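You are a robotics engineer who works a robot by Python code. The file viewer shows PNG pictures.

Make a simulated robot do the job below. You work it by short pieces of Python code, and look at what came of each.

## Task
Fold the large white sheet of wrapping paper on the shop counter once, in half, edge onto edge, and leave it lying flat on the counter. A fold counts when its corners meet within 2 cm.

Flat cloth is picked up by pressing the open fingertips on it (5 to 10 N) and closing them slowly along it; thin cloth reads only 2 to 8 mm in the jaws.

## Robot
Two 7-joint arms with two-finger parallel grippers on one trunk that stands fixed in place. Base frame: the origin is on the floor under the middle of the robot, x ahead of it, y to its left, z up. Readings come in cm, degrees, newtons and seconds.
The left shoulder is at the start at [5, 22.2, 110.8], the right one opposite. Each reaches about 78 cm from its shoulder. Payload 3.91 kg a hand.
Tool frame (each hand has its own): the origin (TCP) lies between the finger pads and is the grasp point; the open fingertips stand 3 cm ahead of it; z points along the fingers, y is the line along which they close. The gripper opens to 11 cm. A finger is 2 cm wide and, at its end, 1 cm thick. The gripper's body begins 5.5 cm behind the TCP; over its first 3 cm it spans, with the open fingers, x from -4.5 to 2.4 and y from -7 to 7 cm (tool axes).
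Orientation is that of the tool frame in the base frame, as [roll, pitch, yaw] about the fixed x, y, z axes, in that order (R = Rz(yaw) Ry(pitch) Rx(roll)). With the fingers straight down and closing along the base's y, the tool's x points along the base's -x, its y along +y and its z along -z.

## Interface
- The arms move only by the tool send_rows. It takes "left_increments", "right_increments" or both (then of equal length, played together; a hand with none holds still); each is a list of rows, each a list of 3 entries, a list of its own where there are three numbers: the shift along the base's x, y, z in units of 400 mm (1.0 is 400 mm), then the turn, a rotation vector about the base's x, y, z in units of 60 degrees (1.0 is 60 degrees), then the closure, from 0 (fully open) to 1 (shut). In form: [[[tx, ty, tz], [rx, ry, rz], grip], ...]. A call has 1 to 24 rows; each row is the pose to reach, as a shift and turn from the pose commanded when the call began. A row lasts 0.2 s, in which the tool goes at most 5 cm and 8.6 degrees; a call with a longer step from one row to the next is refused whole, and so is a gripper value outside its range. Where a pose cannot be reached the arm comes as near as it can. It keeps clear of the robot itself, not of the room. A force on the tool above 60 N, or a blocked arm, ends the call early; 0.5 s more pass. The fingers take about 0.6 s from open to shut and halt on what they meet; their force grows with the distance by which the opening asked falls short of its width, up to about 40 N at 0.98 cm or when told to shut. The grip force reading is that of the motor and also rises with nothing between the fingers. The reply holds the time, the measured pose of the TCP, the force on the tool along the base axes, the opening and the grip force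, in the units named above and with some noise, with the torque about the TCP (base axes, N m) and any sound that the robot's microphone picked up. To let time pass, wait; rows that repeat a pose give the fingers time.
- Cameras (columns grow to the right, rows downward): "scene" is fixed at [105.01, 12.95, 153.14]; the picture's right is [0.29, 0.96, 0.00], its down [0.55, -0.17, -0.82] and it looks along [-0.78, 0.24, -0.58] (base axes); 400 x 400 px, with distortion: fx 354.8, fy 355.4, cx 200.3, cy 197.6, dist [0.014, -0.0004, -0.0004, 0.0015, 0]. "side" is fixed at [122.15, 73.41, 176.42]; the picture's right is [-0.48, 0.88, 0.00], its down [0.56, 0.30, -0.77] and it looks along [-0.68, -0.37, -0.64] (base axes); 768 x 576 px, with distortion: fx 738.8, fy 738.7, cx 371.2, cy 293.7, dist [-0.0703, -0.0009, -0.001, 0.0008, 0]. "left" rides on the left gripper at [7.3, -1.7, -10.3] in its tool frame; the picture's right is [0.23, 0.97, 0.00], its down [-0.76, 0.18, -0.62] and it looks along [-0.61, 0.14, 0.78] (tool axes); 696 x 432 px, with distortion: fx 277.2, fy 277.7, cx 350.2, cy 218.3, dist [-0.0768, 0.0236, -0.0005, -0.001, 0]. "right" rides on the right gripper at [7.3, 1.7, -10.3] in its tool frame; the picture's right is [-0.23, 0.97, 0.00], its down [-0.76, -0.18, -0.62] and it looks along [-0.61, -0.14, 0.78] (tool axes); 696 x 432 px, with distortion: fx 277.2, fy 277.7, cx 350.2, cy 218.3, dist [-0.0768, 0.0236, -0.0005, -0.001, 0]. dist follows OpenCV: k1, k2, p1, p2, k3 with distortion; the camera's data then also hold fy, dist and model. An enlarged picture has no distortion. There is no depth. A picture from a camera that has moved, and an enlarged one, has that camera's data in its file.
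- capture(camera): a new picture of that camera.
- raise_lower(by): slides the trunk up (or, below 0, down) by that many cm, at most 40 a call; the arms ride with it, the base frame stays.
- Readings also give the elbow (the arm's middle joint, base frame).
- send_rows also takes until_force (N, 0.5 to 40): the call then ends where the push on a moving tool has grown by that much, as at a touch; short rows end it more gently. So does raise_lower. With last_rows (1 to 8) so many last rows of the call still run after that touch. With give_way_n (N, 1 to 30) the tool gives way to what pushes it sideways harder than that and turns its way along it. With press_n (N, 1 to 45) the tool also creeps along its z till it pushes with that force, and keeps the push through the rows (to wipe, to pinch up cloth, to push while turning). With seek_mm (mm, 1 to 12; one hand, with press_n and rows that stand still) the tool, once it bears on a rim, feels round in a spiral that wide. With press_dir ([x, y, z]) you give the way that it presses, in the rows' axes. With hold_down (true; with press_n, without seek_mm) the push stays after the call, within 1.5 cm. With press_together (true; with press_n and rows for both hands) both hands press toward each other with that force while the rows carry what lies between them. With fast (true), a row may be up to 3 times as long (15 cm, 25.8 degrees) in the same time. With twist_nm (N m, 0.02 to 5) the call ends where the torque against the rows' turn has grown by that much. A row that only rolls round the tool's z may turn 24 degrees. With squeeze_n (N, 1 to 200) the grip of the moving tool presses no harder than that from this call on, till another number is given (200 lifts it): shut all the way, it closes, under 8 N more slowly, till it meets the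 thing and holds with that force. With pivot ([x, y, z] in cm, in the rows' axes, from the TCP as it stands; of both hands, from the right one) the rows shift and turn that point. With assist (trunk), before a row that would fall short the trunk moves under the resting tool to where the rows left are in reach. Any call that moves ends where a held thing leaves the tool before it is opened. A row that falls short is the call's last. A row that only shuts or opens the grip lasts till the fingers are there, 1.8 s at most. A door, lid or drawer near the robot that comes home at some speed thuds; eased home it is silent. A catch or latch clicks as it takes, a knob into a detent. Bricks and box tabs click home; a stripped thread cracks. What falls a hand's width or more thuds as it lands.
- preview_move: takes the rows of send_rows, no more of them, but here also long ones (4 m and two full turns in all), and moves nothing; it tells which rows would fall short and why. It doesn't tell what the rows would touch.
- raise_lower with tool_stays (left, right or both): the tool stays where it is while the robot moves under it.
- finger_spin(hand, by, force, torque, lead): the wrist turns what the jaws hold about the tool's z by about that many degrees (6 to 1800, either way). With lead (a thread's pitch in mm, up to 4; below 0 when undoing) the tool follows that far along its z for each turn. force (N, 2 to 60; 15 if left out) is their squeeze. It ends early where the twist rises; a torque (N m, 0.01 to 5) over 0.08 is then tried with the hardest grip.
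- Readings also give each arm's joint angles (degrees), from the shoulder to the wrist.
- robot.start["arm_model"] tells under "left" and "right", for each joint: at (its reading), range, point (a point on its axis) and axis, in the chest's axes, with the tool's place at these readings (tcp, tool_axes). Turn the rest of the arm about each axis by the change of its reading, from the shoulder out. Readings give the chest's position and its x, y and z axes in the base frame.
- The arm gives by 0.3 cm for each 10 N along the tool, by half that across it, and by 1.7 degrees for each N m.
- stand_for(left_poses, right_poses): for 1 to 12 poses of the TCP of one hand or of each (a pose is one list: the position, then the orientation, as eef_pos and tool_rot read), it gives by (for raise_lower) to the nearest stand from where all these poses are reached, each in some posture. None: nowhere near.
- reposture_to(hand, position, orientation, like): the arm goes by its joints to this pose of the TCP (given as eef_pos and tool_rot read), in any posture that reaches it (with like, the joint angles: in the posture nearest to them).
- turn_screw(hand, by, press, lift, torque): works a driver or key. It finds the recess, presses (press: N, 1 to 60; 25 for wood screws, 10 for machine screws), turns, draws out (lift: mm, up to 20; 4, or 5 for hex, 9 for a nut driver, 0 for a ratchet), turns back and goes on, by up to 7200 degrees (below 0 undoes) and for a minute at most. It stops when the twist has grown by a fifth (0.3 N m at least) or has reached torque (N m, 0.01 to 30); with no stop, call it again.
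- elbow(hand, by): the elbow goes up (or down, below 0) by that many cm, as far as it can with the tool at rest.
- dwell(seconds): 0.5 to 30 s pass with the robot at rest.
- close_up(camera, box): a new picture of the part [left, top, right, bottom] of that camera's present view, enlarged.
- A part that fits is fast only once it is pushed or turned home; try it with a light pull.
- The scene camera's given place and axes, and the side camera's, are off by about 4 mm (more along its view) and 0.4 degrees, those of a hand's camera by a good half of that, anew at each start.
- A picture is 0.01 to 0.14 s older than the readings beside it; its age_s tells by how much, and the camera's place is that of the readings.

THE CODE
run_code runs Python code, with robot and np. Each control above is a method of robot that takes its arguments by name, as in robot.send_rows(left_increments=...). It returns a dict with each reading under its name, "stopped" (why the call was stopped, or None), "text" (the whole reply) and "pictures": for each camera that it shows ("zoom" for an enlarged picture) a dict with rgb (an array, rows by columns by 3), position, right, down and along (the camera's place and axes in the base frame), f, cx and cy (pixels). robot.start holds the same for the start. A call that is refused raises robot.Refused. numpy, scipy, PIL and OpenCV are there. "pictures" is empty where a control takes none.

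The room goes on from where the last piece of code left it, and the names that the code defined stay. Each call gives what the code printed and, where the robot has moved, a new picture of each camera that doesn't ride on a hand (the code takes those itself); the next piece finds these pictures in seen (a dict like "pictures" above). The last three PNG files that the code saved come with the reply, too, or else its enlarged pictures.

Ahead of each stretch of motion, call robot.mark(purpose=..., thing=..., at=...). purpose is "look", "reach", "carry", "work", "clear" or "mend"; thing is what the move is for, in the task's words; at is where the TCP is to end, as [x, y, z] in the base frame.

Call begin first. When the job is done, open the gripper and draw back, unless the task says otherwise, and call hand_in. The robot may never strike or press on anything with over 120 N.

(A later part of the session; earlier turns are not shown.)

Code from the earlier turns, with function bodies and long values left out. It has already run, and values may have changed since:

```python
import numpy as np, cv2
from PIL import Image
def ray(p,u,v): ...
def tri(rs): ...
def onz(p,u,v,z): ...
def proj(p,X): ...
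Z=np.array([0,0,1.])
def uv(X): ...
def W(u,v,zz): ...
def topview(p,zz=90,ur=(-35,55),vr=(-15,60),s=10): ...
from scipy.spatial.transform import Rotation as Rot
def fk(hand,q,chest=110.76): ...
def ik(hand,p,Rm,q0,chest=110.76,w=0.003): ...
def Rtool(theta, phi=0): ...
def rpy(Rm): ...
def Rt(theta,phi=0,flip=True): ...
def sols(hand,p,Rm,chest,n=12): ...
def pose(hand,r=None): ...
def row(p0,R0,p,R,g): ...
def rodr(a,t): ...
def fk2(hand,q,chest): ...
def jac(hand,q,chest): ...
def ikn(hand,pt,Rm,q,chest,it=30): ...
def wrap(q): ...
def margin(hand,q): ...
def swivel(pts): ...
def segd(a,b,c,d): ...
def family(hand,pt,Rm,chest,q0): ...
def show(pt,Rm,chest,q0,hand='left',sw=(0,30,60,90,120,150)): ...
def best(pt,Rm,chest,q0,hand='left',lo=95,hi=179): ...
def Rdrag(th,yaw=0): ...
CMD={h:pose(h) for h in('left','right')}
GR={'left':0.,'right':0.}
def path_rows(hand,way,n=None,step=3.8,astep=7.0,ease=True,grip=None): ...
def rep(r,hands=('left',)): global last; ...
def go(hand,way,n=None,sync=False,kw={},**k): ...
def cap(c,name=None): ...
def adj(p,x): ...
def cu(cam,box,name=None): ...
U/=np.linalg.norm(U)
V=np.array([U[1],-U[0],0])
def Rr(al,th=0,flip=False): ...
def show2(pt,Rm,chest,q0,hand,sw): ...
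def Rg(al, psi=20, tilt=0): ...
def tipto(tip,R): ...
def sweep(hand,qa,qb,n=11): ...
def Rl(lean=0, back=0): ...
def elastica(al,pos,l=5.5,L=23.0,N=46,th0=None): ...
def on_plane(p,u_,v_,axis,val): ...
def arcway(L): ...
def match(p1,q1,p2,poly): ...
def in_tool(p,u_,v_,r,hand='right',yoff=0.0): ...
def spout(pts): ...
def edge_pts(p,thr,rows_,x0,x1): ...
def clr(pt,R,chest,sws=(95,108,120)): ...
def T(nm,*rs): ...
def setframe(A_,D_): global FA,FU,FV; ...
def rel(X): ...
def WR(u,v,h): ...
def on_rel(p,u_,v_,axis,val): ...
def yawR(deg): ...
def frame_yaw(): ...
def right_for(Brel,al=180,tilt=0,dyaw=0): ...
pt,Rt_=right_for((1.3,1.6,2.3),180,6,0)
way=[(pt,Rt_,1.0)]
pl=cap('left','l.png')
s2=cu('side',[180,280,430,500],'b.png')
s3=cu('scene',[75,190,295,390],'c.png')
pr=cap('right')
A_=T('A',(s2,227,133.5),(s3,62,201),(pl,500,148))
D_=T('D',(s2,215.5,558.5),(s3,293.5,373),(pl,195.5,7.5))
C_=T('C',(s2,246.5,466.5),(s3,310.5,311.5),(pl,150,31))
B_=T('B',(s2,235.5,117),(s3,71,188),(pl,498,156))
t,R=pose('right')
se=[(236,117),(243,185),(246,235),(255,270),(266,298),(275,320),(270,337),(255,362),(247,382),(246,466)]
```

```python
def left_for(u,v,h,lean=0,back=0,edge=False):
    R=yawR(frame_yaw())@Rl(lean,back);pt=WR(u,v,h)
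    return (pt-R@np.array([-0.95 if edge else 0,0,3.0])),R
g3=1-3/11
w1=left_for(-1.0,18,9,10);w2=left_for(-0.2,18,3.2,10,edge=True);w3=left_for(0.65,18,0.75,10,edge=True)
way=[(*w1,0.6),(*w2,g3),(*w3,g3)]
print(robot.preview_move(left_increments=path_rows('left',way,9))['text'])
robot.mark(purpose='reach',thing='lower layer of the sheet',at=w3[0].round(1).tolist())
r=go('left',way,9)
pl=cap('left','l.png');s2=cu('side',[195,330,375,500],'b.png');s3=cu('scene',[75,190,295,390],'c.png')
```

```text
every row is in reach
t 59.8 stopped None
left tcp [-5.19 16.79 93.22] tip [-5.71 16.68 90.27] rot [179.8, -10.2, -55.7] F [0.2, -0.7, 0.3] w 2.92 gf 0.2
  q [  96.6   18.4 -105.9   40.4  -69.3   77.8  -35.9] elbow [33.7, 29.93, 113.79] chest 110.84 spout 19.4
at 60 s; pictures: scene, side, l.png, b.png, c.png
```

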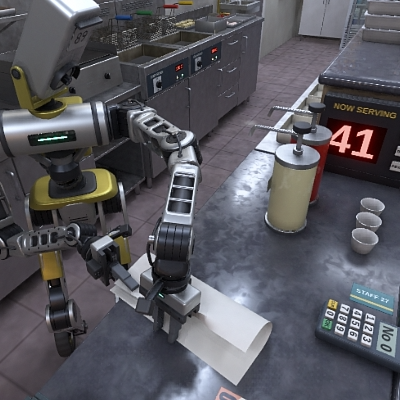

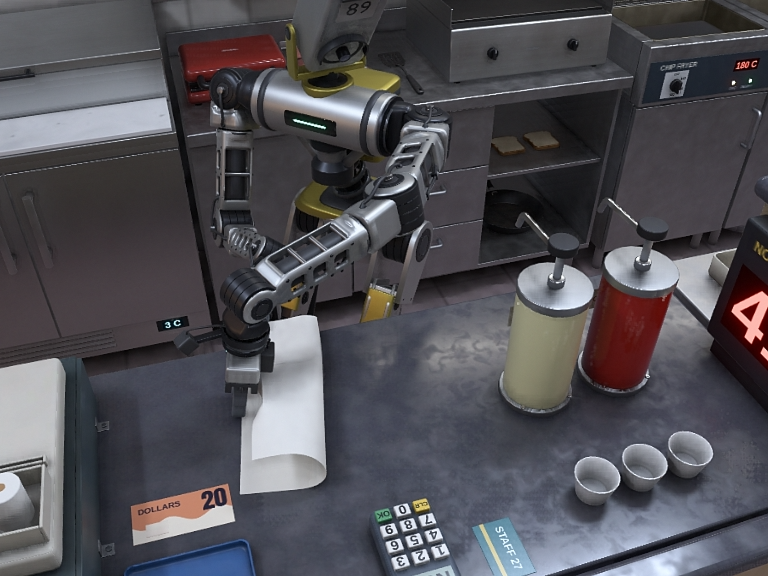

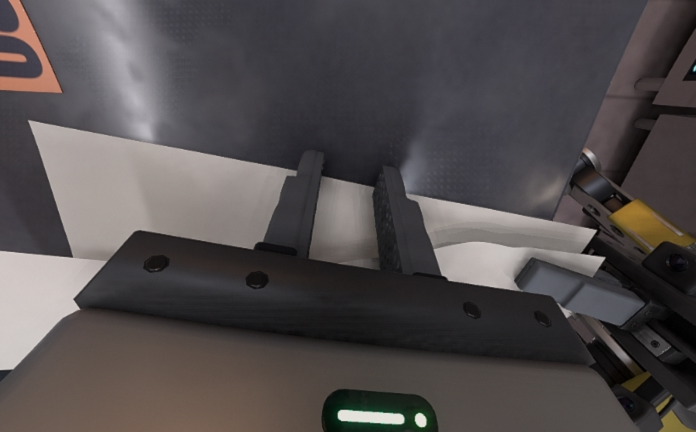

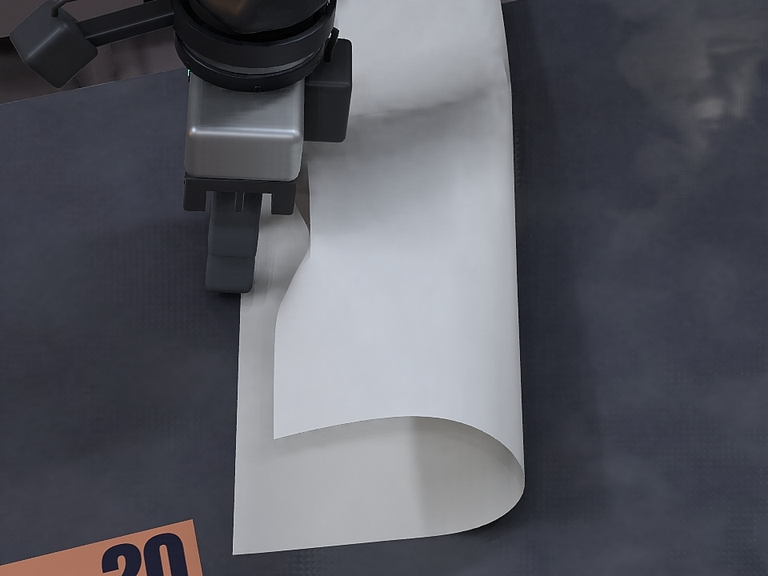

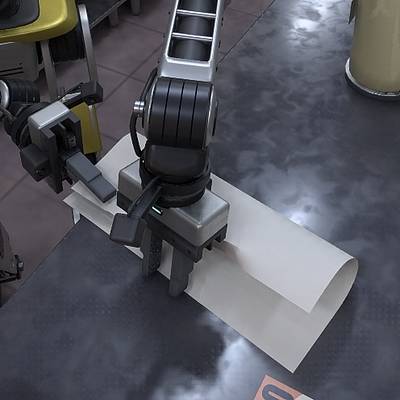

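```python
t,R=pose('left');print('contact edge',rel(t+R@np.array([-0.95,0,3])).round(2),'edge by hand cam',rel(onz(pl,28,120,90.05)).round(2),rel(onz(pl,350,182,90.05)).round(2),rel(onz(pl,598,230,89.85)).round(2))
robot.mark(purpose='work',thing='lower layer of the sheet (pin it down)',at=t.round(1).tolist())
d=0.15*FU/40
rows=[[[d[0],d[1],-x/40],[0,0,0],GR['left']] for x in(0.0,0.1,0.1,0.1)]
r=robot.send_rows(left_increments=rows,press_n=6,press_dir=[0,0,-1],hold_down=True);rep(r,('left','right'));print(r['left_ft_torque']);CMD['left']=pose('left',r)
t,R=pose('left');print('contact edge',rel(t+R@np.array([-0.95,0,3])).round(2))
pl=cap('left','l.png');print('edge by hand cam',rel(onz(pl,28,120,90.05)).round(2))
```

```text
contact edge [ 0.54 17.64  0.1 ] edge by hand cam [-3.00e-02  3.45e+01  5.00e-02] [ 0.12 17.63  0.05] [ 0.14 -0.13 -0.15]
t 60.9 stopped None
left tcp [-5.23 16.85 93.27] tip [-5.75 16.75 90.32] rot [180.0, -10.3, -55.8] F [1.6, -0.1, 7.0] w 2.92 gf 0.0
  q [  96.4   18.8 -105.9   40.9  -69.5   77.3  -35.8] elbow [33.45, 29.95, 113.69] chest 110.85 spout 19.2
right tcp [ 0.36  2.81 92.1 ] tip [-0.46  5.68 91.78] rot [96.1, -0.1, 119.0] F [-0.2, 0.7, 1.1] w 0.16 gf 40.5
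  q [ 21.3  -4.9 -49.9  97.9 -28.3 -39.9 128.4] elbow [16.96, -18.34, 83.77] chest 110.85 
[0.06, 0.01, -0.02]
contact edge [ 0.51 17.72  0.15]
edge by hand cam [3.000e-02 3.447e+01 5.000e-02]
at 61 s; pictures: scene, side, l.png
```

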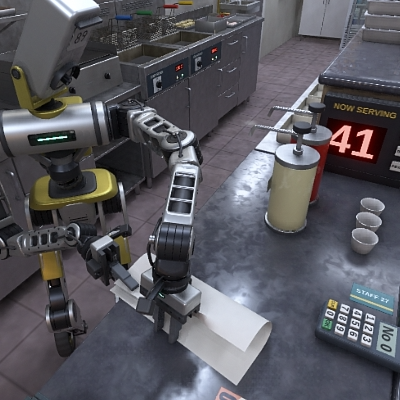

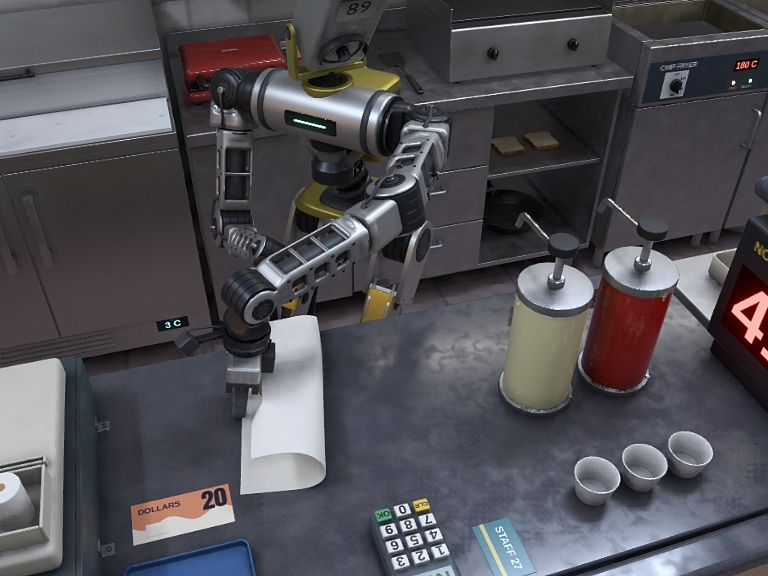

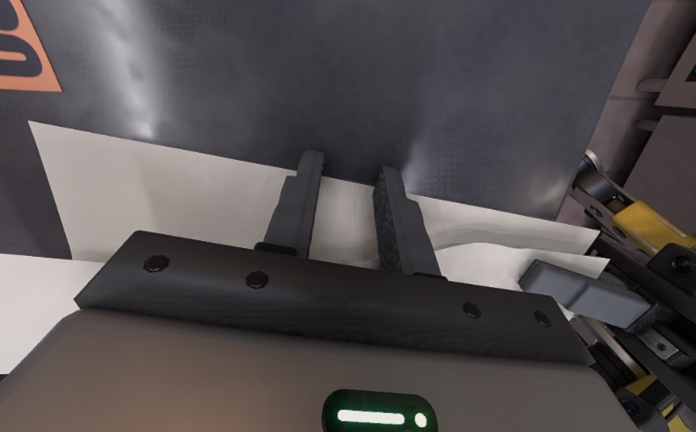

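```python
pL,RL=pose('left');pR_,RR_=pose('right');CMD['right']=(pR_,RR_)
cL=rel(pL+RL@np.array([-0.95,0,3]));y0=frame_yaw();A0=FA.copy();A1=W(-3.8,4.4,0);y1=2.5
BT=np.array([-2.45,0.17,-1.53]);B0=rel(pR_+RR_@BT);B1=np.array([0.1,0.0,2.35]);print(B0)
def frame_at(s):
    Y=yawR(y0+s*(y1-y0));return A0+s*(A1-A0),Y@U,Y@V
rl=[];rr=[];n=14
for i in range(1,n+1):
    s=i/n;s=s-0.7*np.sin(2*np.pi*s)/(2*np.pi)
    a_,u_,v_=frame_at(s)
    Rn=Rot.from_rotvec(np.cross(Z,u_)*np.radians(2.5*s)).as_matrix()@yawR(s*(y1-y0))@RL
    rl.append(row(pL,RL,a_+cL[0]*u_+cL[1]*v_+(90+cL[2])*Z-Rn@np.array([-0.95,0,3]),Rn,GR['left']))
    b_=B0+s*(B1-B0);Rn=yawR(s*(y1-y0-5.0))@RR_
    rr.append(row(pR_,RR_,a_+b_[0]*u_+b_[1]*v_+(90+b_[2])*Z-Rn@BT,Rn,1.0))
pe=pR_+40*np.array(rr[-1][0])
print('body corners',[uv(pe+Rn@np.array([x,-2,-5.5])).round(1) for x in(-4.5,2.4)])
print(robot.preview_move(left_increments=rl,right_increments=rr)['text'])
robot.mark(purpose='work',thing='square the sheet and match its corners',at=pe.round(1).tolist())
r=robot.send_rows(left_increments=rl,right_increments=rr);rep(r,('left','right'));CMD['left']=pose('left',r);CMD['right']=(pe,Rn)
pl=cap('left','l.png');s2=cu('side',[210,300,440,520],'b.png');s3=cu('scene',[95,195,315,395],'c.png');pr=cap('right')
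```

```text
[0.8385019  1.16596239 2.42734492]
body corners [array([-5.1, -0. , 90.6]), array([ 1.7,  1. , 90.6])]
every row is in reach
t 64.2 stopped None
left tcp [-2.67 21.93 93.23] tip [-3.34 21.95 90.31] rot [180.0, -12.9, -42.8] F [1.0, -3.0, 6.9] w 2.92 gf 0.1
  q [  95.3   21.1 -105.4   34.2  -69.2   75.6  -31.9] elbow [33.29, 30.92, 112.92] chest 110.84 spout 18.1
right tcp [-1.38  6.3  91.96] tip [-1.82  9.26 91.66] rot [95.7, 0.0, 126.6] F [0.1, 0.9, -1.1] w 0.16 gf 40.0
  q [ 31.6  -1.2 -51.8  89.1 -14.7 -31.5 127.5] elbow [21.46, -19.71, 86.15] chest 110.84
at 64 s; pictures: scene, side, l.png, b.png, c.png
```

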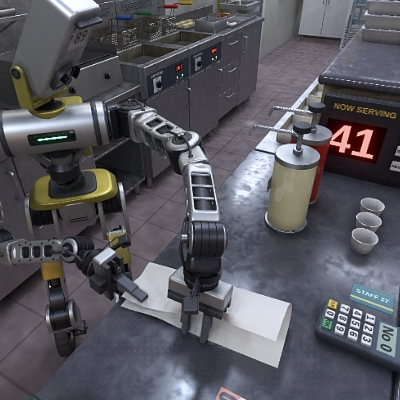

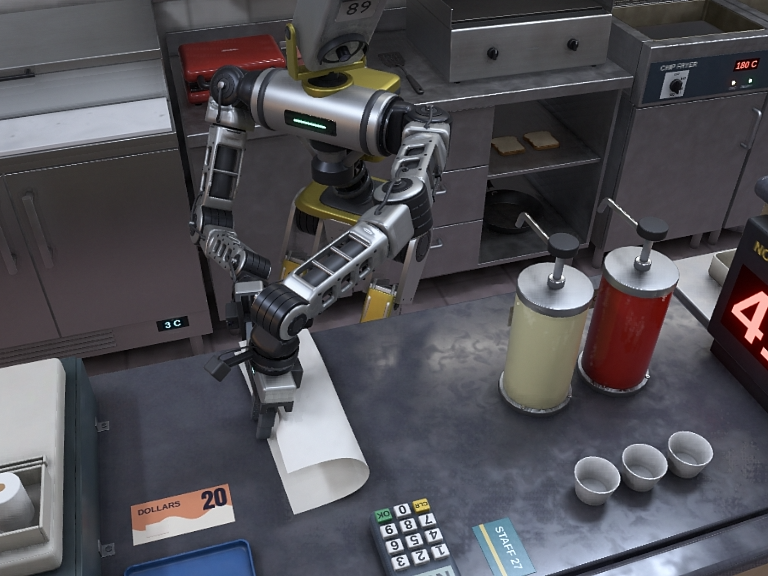

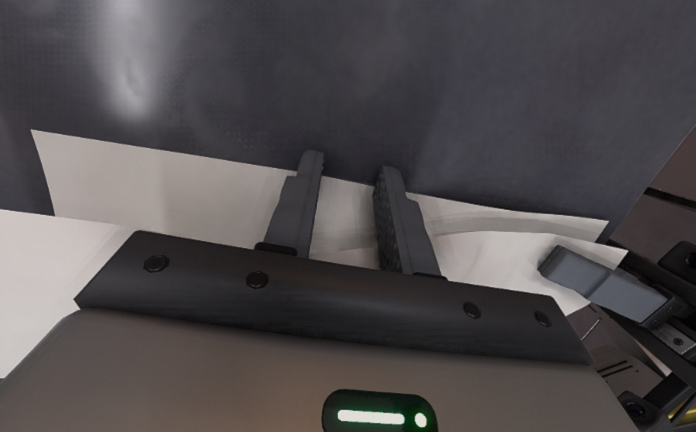

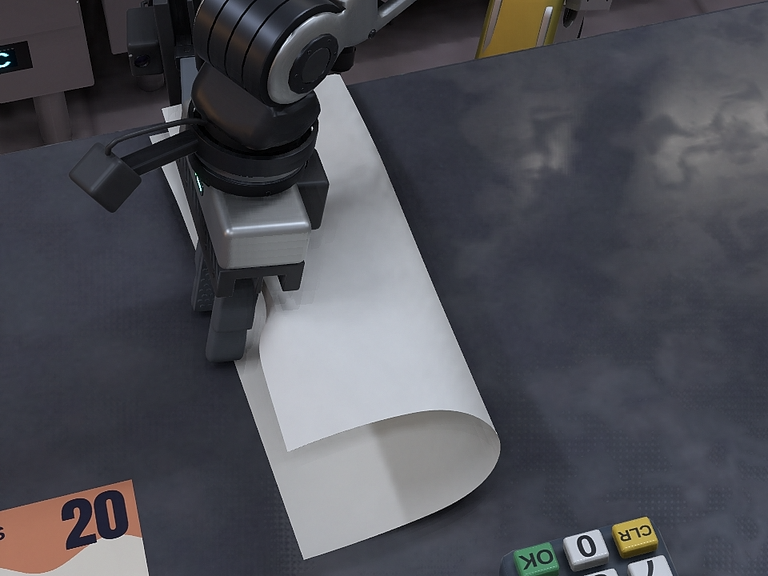

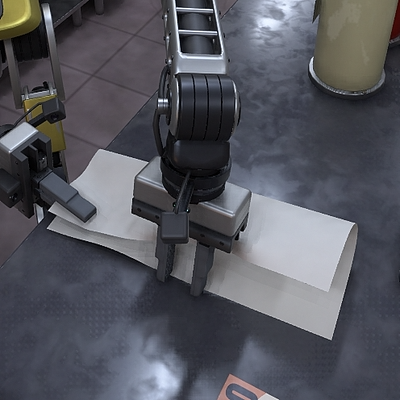

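```python
A_=T('A',(s2,149,137.5),(s3,47,228),(pl,610,221))
D_=T('D',(s2,304.5,559),(s3,331,340),(pl,30.5,129))
C_=T('C',(s2,287,451),(s3,330,291))
B_=T('B',(s2,161,109),(s3,48,211),(pl,628,251))
t,R=pose('right');print('B in tool',(R.T@(W(*B_)-t)).round(2))
setframe(A_,D_);print('yaw',frame_yaw(),'B',rel(W(*B_)).round(2),'C',rel(W(*C_)).round(2),np.linalg.norm(A_-D_))
Image.fromarray(pr['rgb']).save('r.png');a=cu('scene',[110,260,190,330],'a.png');b=cu('left',[520,190,680,310],'b.png')
```

```text
A [-4.66  4.84 90.52] [0.13 0.06 0.08]
D [-1.72 38.3  90.02] [0.07 0.05 0.07]
C [-1.74 37.17 97.69] [0.03 0.03]
B [-3.59  4.41 92.24] [0.04 0.02 0.04]
B in tool [-2.46  0.13 -1.57]
yaw 5.025610660885781 B [ 1.11 -0.34  2.24] C [ 0.08 32.46  7.69] 33.59392462273189
at 64 s; pictures: r.png, a.png, b.png
```

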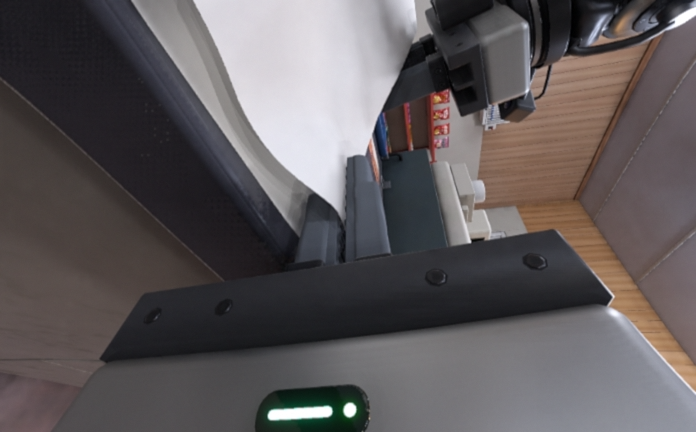

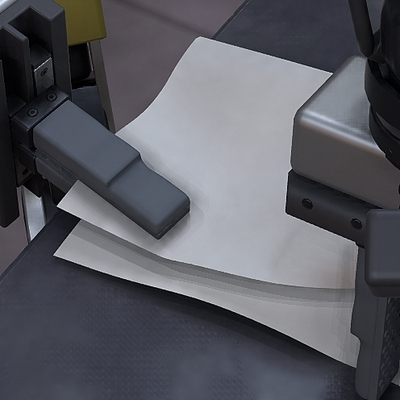

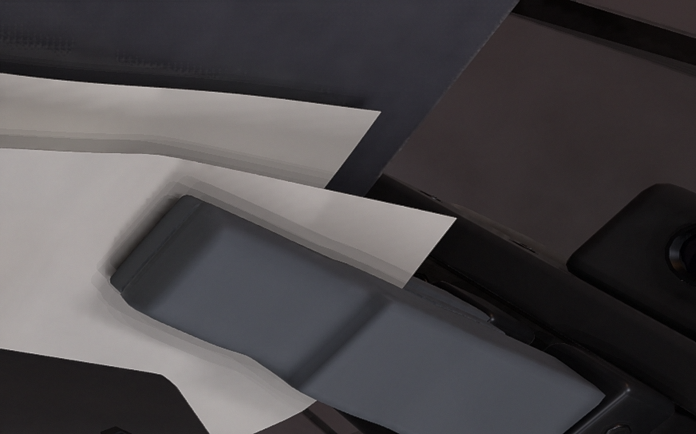

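```python
a=cu('scene',[135,250,175,290],'a.png');b=cu('side',[285,305,345,350],'b.png');c=cu('right',[120,0,400,280],'c.png')
```

```text
at 64 s; pictures: a.png, b.png, c.png
```

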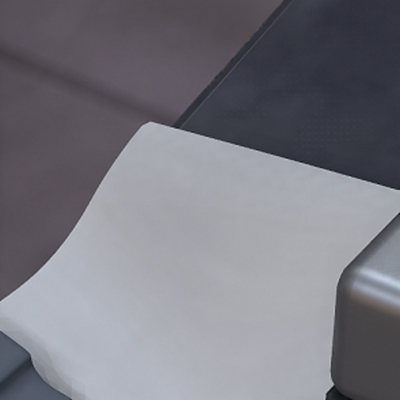

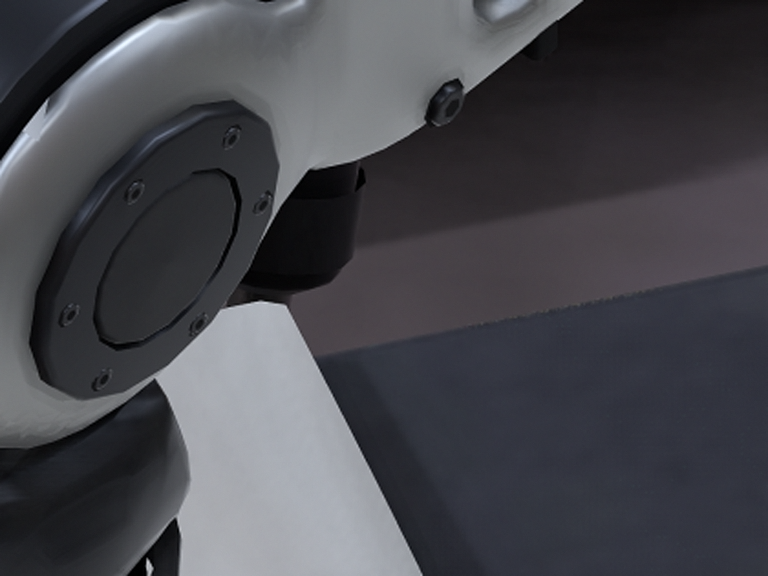

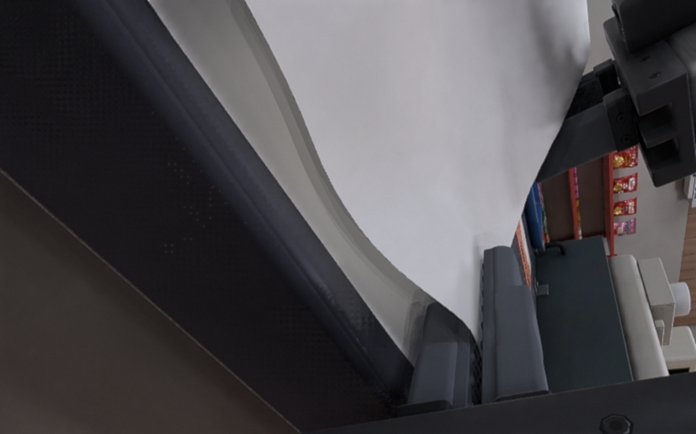

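```python
K=T('kink',(a,150,122),(b,287,305));print(rel(W(*K)).round(2))
top=[(140,130),(120,160),(95,200),(70,240),(40,275),(0,302)]
print([on_rel(a,*q,1,-0.3).round(1) for q in top])
rt=[(243,0),(275,70),(300,135),(335,205),(380,255),(430,300),(470,338)]
print([on_rel(c,*q,1,-0.3).round(1) for q in rt])
for q in rt[:-1]:
    m_=match(c,q,a,[(150,122)]+top);print(rel(W(*m_[0])).round(1),m_[1])
print('bottom',[rel(onz(c,*q,90.1)).round(1) for q in[(148,0),(260,160),(370,315)]])
```

```text
kink [ 8.38  3.33 91.06] [0.01 0.01]
[13.13 -0.36  1.06]
[array([12.6, -0.3,  1.3]), array([11.6, -0.3,  1.3]), array([10.4, -0.3,  1.1]), array([ 9.3, -0.3,  0.9]), array([ 8. , -0.3,  1.1]), array([ 6.4, -0.3,  1.8])]
[array([11.9, -0.3,  1. ]), array([11.2, -0.3,  0.9]), array([10.3, -0.3,  0.7]), array([ 9. , -0.3,  0.5]), array([ 7.8, -0.3,  0.8]), array([ 6.3, -0.3,  1.3]), array([ 4.8, -0.3,  1.8])]
[11.9 -0.4  1.1] 0.0
[11.2 -0.5  0.9] 0.0
[10.3 -0.4  0.8] 0.0
[ 9.1 -0.4  0.6] 0.0
[ 7.9 -0.5  0.9] 0.0
[ 6.5 -0.5  1.5] 0.04
bottom [array([12.2, -0.7,  0.1]), array([10.3, -0.7,  0.1]), array([ 6.6, -0.8,  0.1])]
at 64 s; pictures: none, as the robot has not moved
```

```python
pt,Rt_=right_for((0.15,0.1,2.35),180,6,1.7)
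way=[(pt,Rt_,1.0)];CMD['right']=pose('right')
robot.mark(purpose='work',thing='match the corners of the sheet',at=pt.round(1).tolist())
r=go('right',way,4);rep(r,('left',))
pl=cap('left','l.png');s2=cu('side',[210,300,440,520],'b.png');s3=cu('scene',[95,195,315,395],'c.png');pr=cap('right')
```

```text
t 66.0 stopped None
right tcp [-2.07  6.61 91.98] tip [-2.34  9.58 91.64] rot [96.5, 0.0, 129.9] F [-0.8, 0.2, -0.2] w 0.16 gf 40.2
  q [ 35.6   1.7 -53.8  87.8  -7.3 -29.1 126.1] elbow [23.18, -21.39, 87.57] chest 110.84 
t 66.0 stopped None
left tcp [-2.71 22.08 93.29] tip [-3.37 22.1  90.36] rot [179.9, -12.8, -42.8] F [-0.6, -1.4, 7.5] w 2.92 gf 0.0
  q [  95.2   20.7 -105.3   33.4  -69.2   75.9  -32.3] elbow [33.59, 30.66, 112.83] chest 110.84 spout 18.3
at 66 s; pictures: scene, side, l.png, b.png, c.png
```

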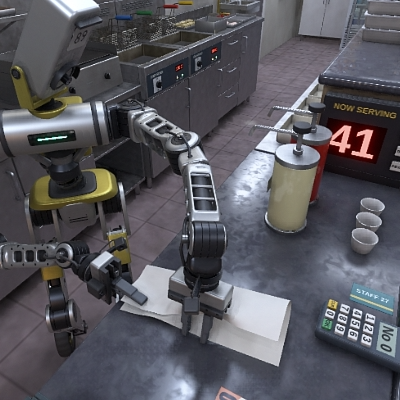

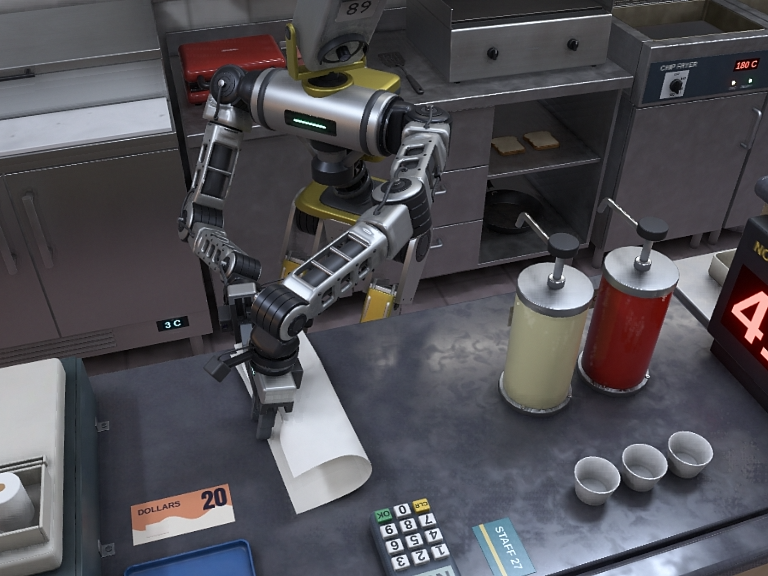

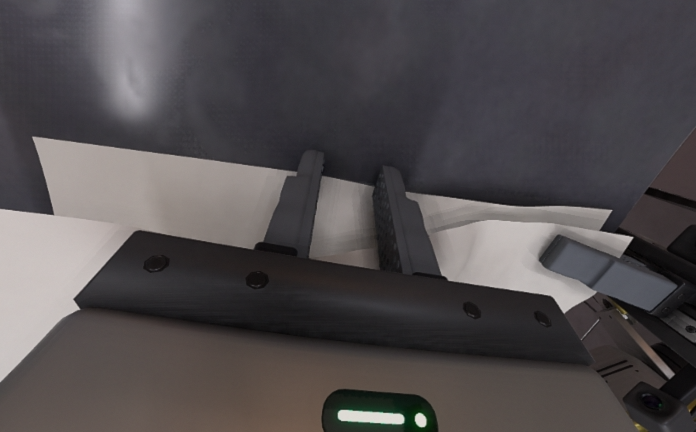

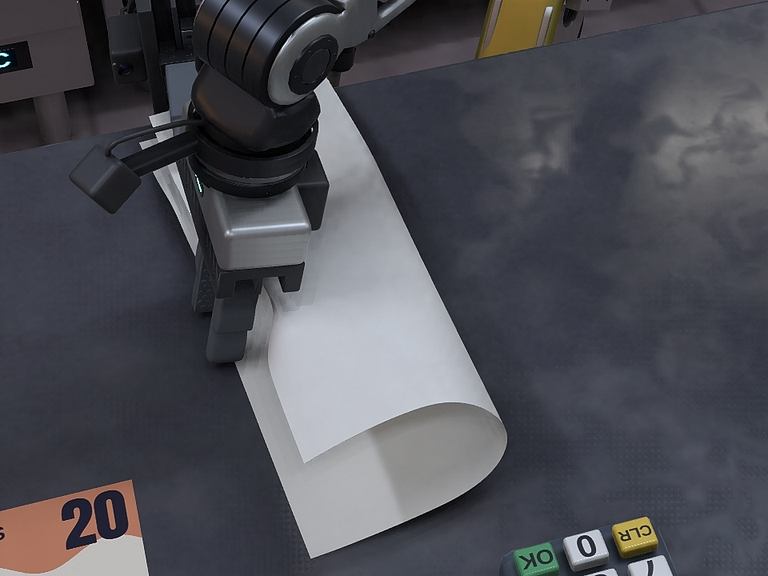

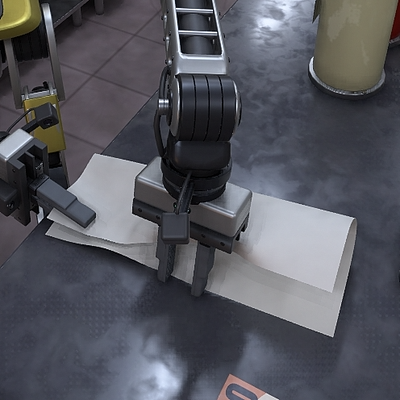

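```python
A_=T('A',(s3,45,234),(pl,614,210))
D_=T('D',(s2,311,558),(s3,333.5,337),(pl,32.5,136))
C_=T('C',(s2,304,463),(s3,333.5,293.5))
B_=T('B',(s2,148,116),(s3,47,217),(pl,634,237))
setframe(A_,D_);print('yaw',frame_yaw(),'B',rel(W(*B_)).round(2),'C',rel(W(*C_)).round(2),np.linalg.norm(A_-D_))
print(rel(W(*T('kink',(s3,94,153),(s2,326,77)))).round(2))
far_s=[(304,463),(350,437),(400,413),(450,402),(490,410),(505,430),(505,450),(485,480),(440,508),(311,558)]
print([on_rel(s2,*q,1,33.6).round(1) for q in far_s])
Image.fromarray(pr['rgb']).save('r.png');a=cu('scene',[110,260,190,330],'a.png')
```

```text
A [-5.28  4.98 90.28] [0.02 0.02]
D [-1.38 38.44 90.17] [0.05 0.05 0.05]
C [-1.04 37.4  96.62] [0.05 0.05]
B [-4.41  4.91 92.25] [0.07 0.06 0.06]
yaw 6.65135582586702 B [0.87 0.03 2.25] C [ 0.46 32.7   6.62] 33.686733427981
kink [ 7.51  2.97 90.84] [0.06 0.06]
[12.93 -0.51  0.84]
[array([ 0.3, 33.6,  7.9]), array([ 2.7, 33.6,  8.7]), array([ 5.4, 33.6,  9.2]), array([ 8.1, 33.6,  8.7]), array([10.3, 33.6,  7. ]), array([11.1, 33.6,  4.9]), array([11.1, 33.6,  3.2]), array([ 9.9, 33.6,  1.2]), array([ 7.3, 33.6,  0.2]), array([ 0.1, 33.6, -0. ])]
at 66 s; pictures: r.png, a.png
```

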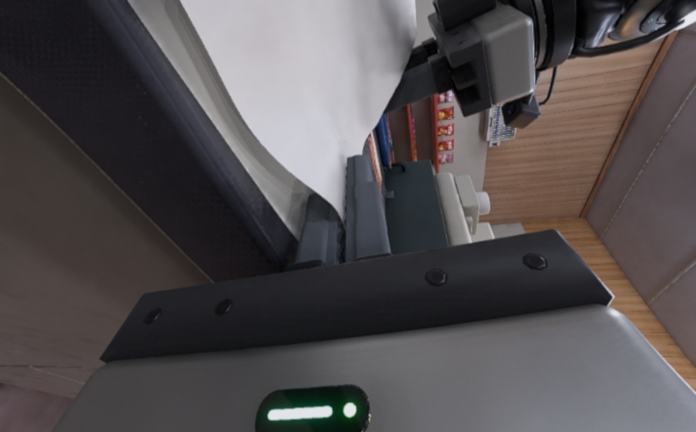

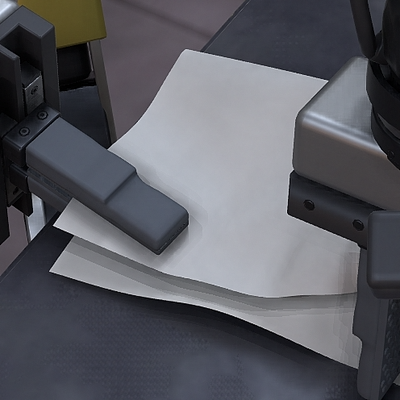

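```python
pt,R=CMD['right']
robot.mark(purpose='work',thing='hold both corners of the sheet down',at=(pt-0.4*Z).round(1).tolist())
rows=[[[0,0,-x/40],[0,0,0],1.0] for x in(0.15,0.3,0.35,0.35,0.35)]
r=robot.send_rows(right_increments=rows,press_n=6,press_dir=[0,0,-1],hold_down=True);rep(r,('right','left'));print(r['right_ft_torque']);CMD['right']=pose('right',r)
pl=cap('left','l.png');a=cu('scene',[110,260,190,330],'a.png');pr=cap('right','r.png')
```

```text
t 67.3 stopped None
right tcp [-2.14  6.69 91.66] tip [-2.4   9.66 91.35] rot [95.9, -0.1, 130.0] F [0.2, -0.5, 6.5] w 0.16 gf 39.8
  q [ 34.9   1.5 -53.4  87.1  -8.  -27.8 125.9] elbow [23.0, -21.56, 87.26] chest 110.84 
left tcp [-2.71 22.06 93.29] tip [-3.37 22.09 90.36] rot [180.0, -12.8, -42.8] F [-0.1, -0.5, 7.7] w 2.92 gf 0.1
  q [  95.1   20.7 -105.3   33.3  -69.2   75.8  -32.3] elbow [33.51, 31.14, 112.69] chest 110.84 spout 18.3
[-0.01, -0.04, 0.02]
at 67 s; pictures: scene, side, l.png, a.png, r.png
```

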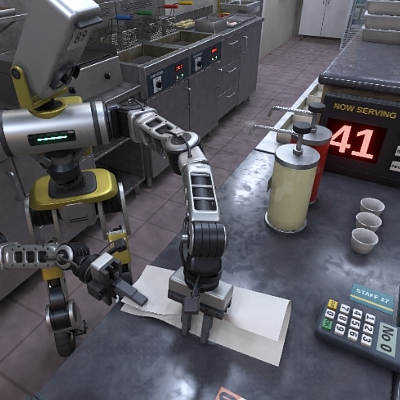

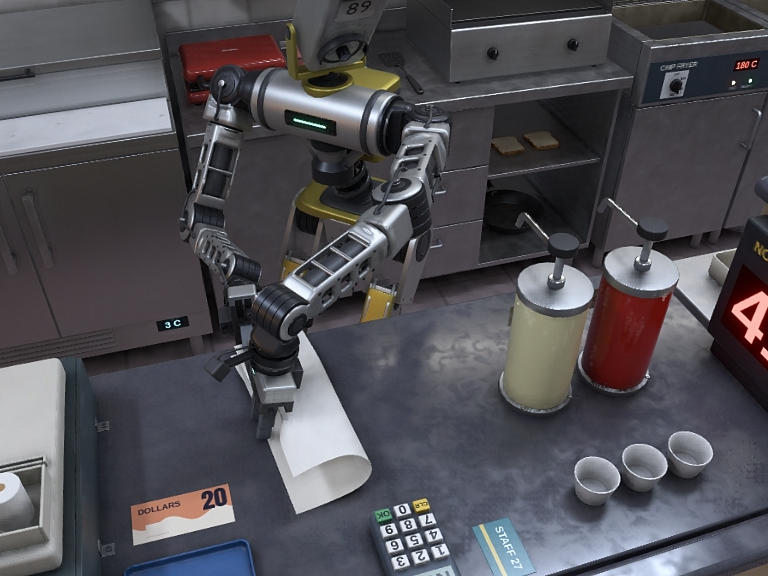

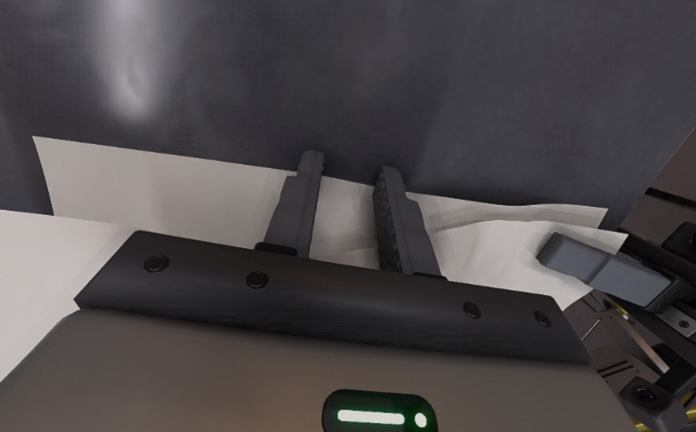

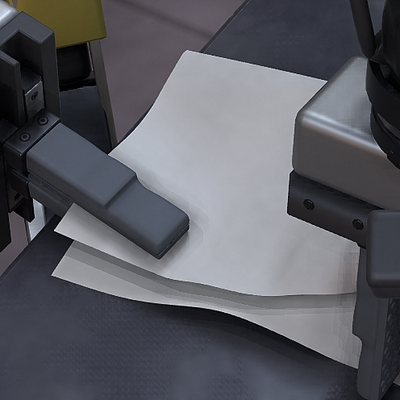

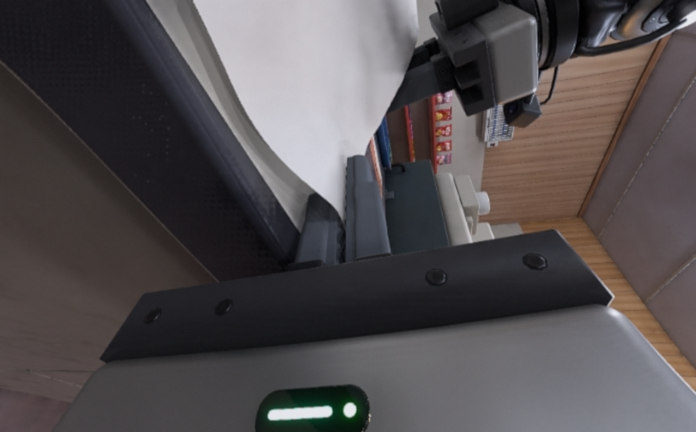

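```python
CMD['left']=pose('left')
way=[(*left_for(-1.0,17.0,3.5,13),g3),(*left_for(-0.2,15,8.5,10),g3),(*left_for(6,10,8.5,4),g3),(*left_for(12.3,3.3,4.8,0),g3)]
print(robot.preview_move(left_increments=path_rows('left',way,11))['text'])
robot.mark(purpose='reach',thing='near end of the fold',at=way[-1][0].round(1).tolist())
r=go('left',way,11,sync=True);rep(r,('right',))
pl=cap('left','l.png');s2=cu('side',[210,300,440,520],'b.png');s3=cu('scene',[95,195,315,395],'c.png');pr=cap('right')
```

```text
every row is in reach
t 70.0 stopped None
left tcp [ 7.21  7.09 97.17] tip [ 7.2   7.08 94.17] rot [179.9, -0.1, -38.2] F [0.4, -0.2, -0.1] w 2.96 gf 0.0
  q [ 112.8   41.7 -111.8   93.9  -73.4   83.     9.6] elbow [26.89, 40.9, 119.26] chest 110.8 spout 10.3
t 70.0 stopped None
right tcp [-2.15  6.73 91.67] tip [-2.41  9.7  91.35] rot [96.1, 0.0, 130.0] F [-1.0, -0.3, 5.2] w 0.16 gf 40.3
  q [ 35.1   1.6 -53.4  87.4  -7.7 -28.2 125.8] elbow [22.94, -21.53, 86.76] chest 110.8
at 70 s; pictures: scene, side, l.png, b.png, c.png
```

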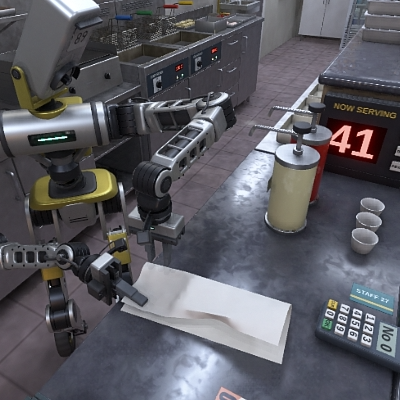

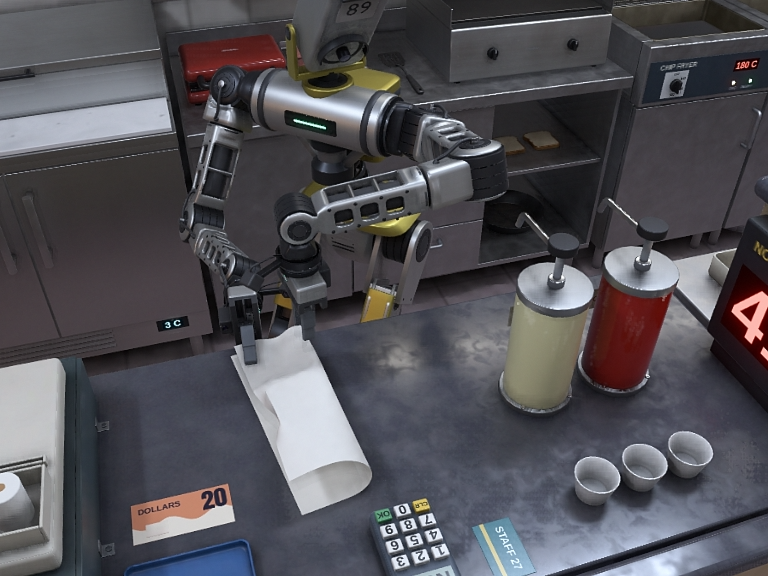

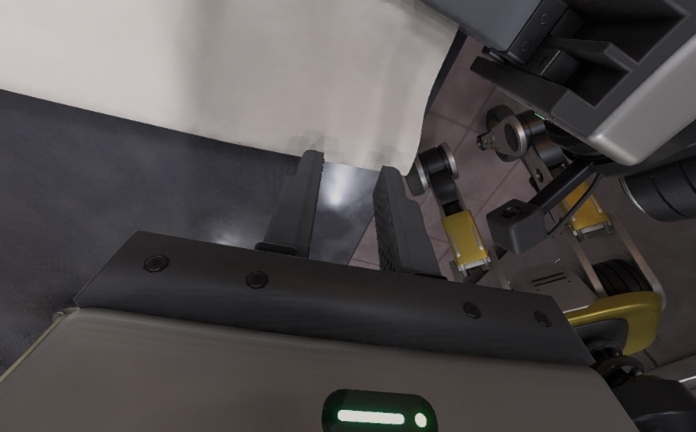

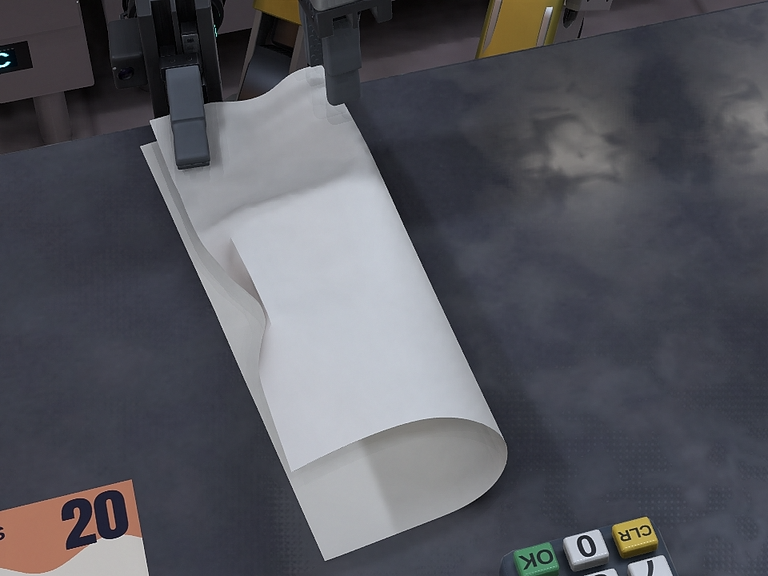

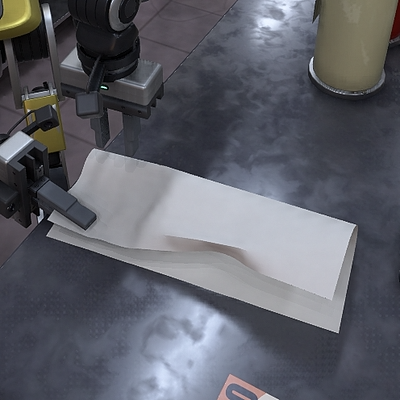

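```python
A_=T('A',(s2,140,146.5),(s3,46,236))
D_=T('D',(s2,325,561),(s3,339,333))
C_=T('C',(s2,292,471.5),(s3,332,299))
B_=T('B',(s2,149.5,121),(s3,47.5,220))
setframe(A_,D_);print('yaw',frame_yaw(),'B',rel(W(*B_)).round(2),'C',rel(W(*C_)).round(2),np.linalg.norm(A_-D_))
K=T('kink',(s3,95,149),(s2,318,65),(pl,406,176));print(rel(W(*K)).round(2))
Image.fromarray(pr['rgb']).save('r.png');a=cu('scene',[110,250,190,330],'a.png');b=cu('side',[225,305,345,395],'b.png')
```

```text
A [-5.29  5.09 89.99] [0.03 0.03]
D [-0.65 38.75 90.03] [0.02 0.02]
C [-1.64 37.5  96.44] [0.05 0.05]
B [-4.44  4.93 91.85] [0.01 0.01]
yaw 7.858100199607083 B [ 0.87 -0.04  1.85] C [-0.81 32.6   6.44] 33.97093571952348
kink [ 6.97  3.59 92.52] [0.08 0.05 0.09]
[12.35  0.18  2.52]
at 70 s; pictures: r.png, a.png, b.png
```

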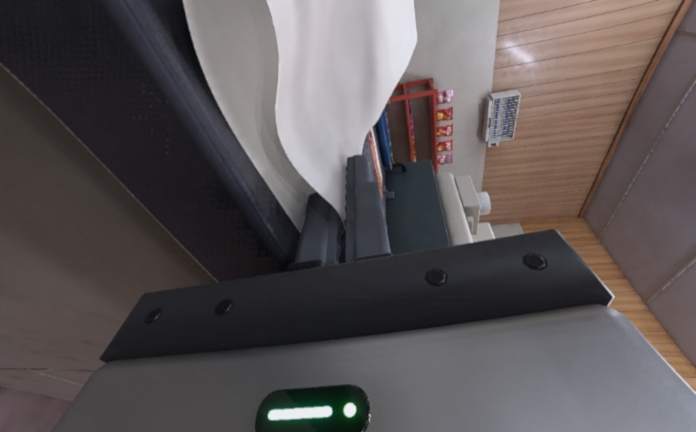

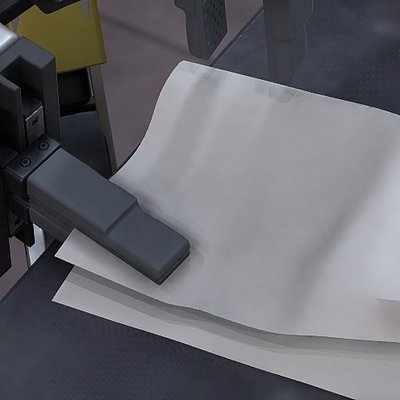

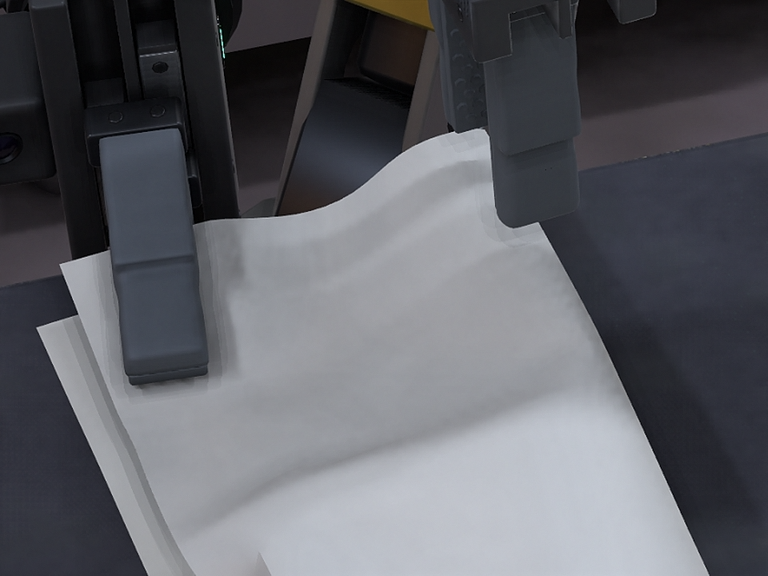

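```python
w1=left_for(12.4,3.5,2.6,0);w2=left_for(12.2,3.5,-0.3,0)
robot.mark(purpose='work',thing='crease the fold',at=left_for(12.2,3.5,0.3)[0].round(1).tolist())
r=go('left',[(*w1,g3),(*w2,g3)],10,ease=False,sync=True,kw=dict(until_force=10));rep(r,('right',));print(r['left_ft_torque'])
pl=cap('left','l.png');s2=cu('side',[210,300,440,520],'b.png');s3=cu('scene',[95,195,315,395],'c.png');pr=cap('right')
```

```text
t 72.3 stopped None
left tcp [ 7.42  6.72 93.09] tip [ 7.41  6.72 90.09] rot [179.9, -0.3, -37.5] F [0.1, -1.8, 4.3] w 2.96 gf 0.1
  q [ 108.6   42.2 -113.3   96.2  -77.2   78.1   12.4] elbow [27.24, 40.96, 117.6] chest 110.8 spout 9.3
t 72.3 stopped None
right tcp [-2.13  6.73 91.66] tip [-2.4   9.7  91.35] rot [96.0, 0.1, 130.0] F [0.6, 0.5, 5.9] w 0.16 gf 40.5
  q [ 35.    1.4 -53.3  87.2  -7.8 -28.  125.7] elbow [23.21, -21.18, 86.86] chest 110.8 
[-0.06, -0.02, 0.02]
at 73 s; pictures: scene, side, l.png, b.png, c.png
```

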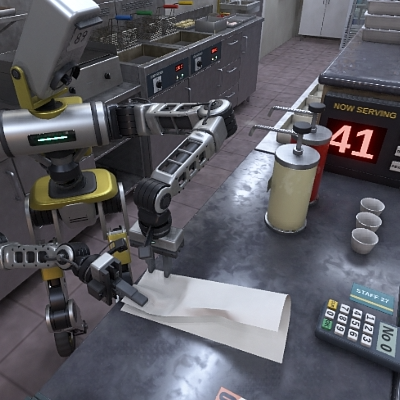

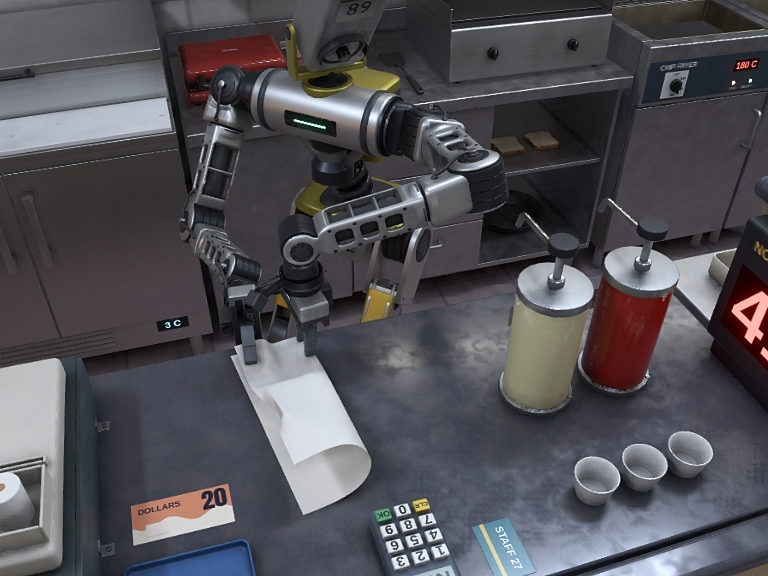

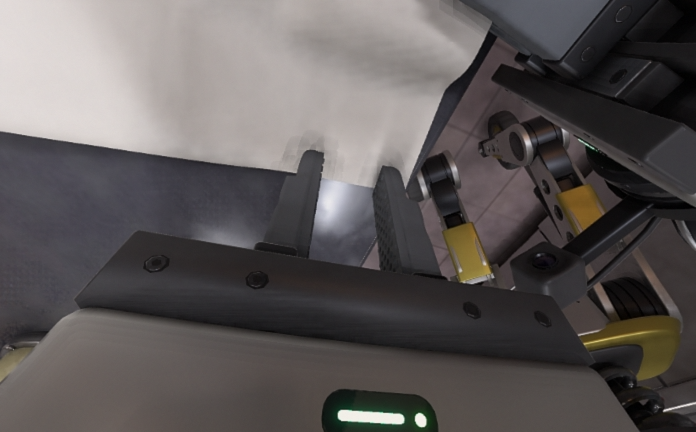

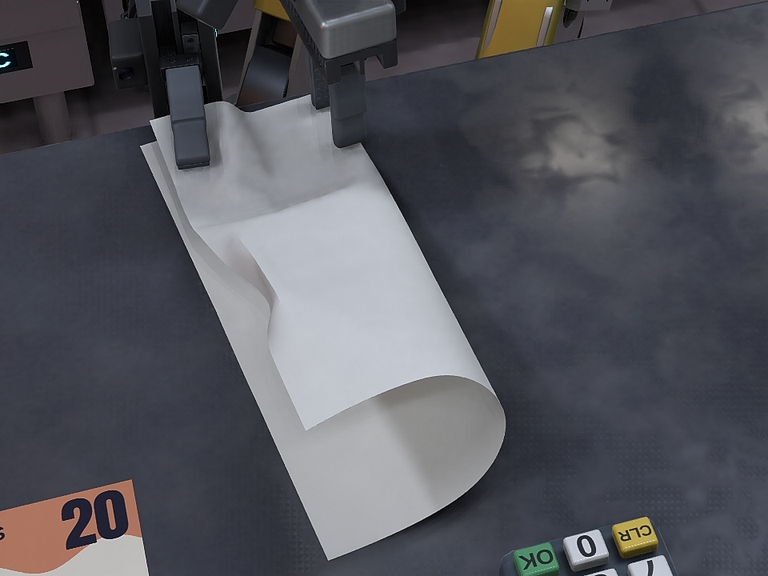

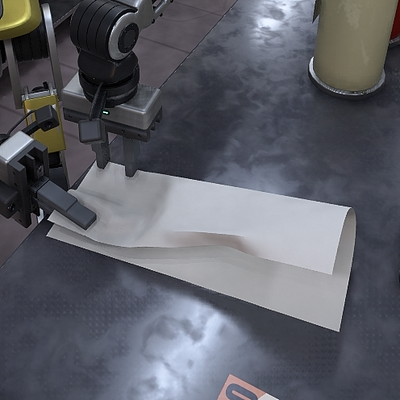

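```python
A_=T('A',(s2,140,146.5),(s3,46,236))
D_=T('D',(s2,328.5,560.5),(s3,339.5,332))
C_=T('C',(s2,305.5,430),(s3,333,275))
setframe(A_,D_);print('yaw',frame_yaw(),'C',rel(W(*C_)).round(2))
a=cu('scene',[110,250,190,330],'a.png');b=cu('side',[225,310,345,400],'b.png');c=cu('left',[260,100,450,230],'c.png')
print([rel(onz(pl,*q,90.15)).round(2) for q in[(345,181),(365,185),(412,198),(285,171),(240,166)]])
t,R=pose('left');print('tip',rel(t+3*R[:,2]).round(2))
```

```text
A [-5.29  5.09 89.99] [0.03 0.03]
D [-0.47 38.75 89.97] [0. 0.]
C [-0.69 36.98 98.72] [0.02 0.02]
yaw 8.149422345375577 C [ 0.04 32.22  8.72]
[array([12.83,  3.53,  0.15]), array([12.84,  2.38,  0.15]), array([13.1 , -0.5 ,  0.15]), array([12.9 ,  6.83,  0.15]), array([13.1 ,  9.24,  0.15])]
tip [12.34  3.4   0.09]
at 73 s; pictures: a.png, b.png, c.png
```

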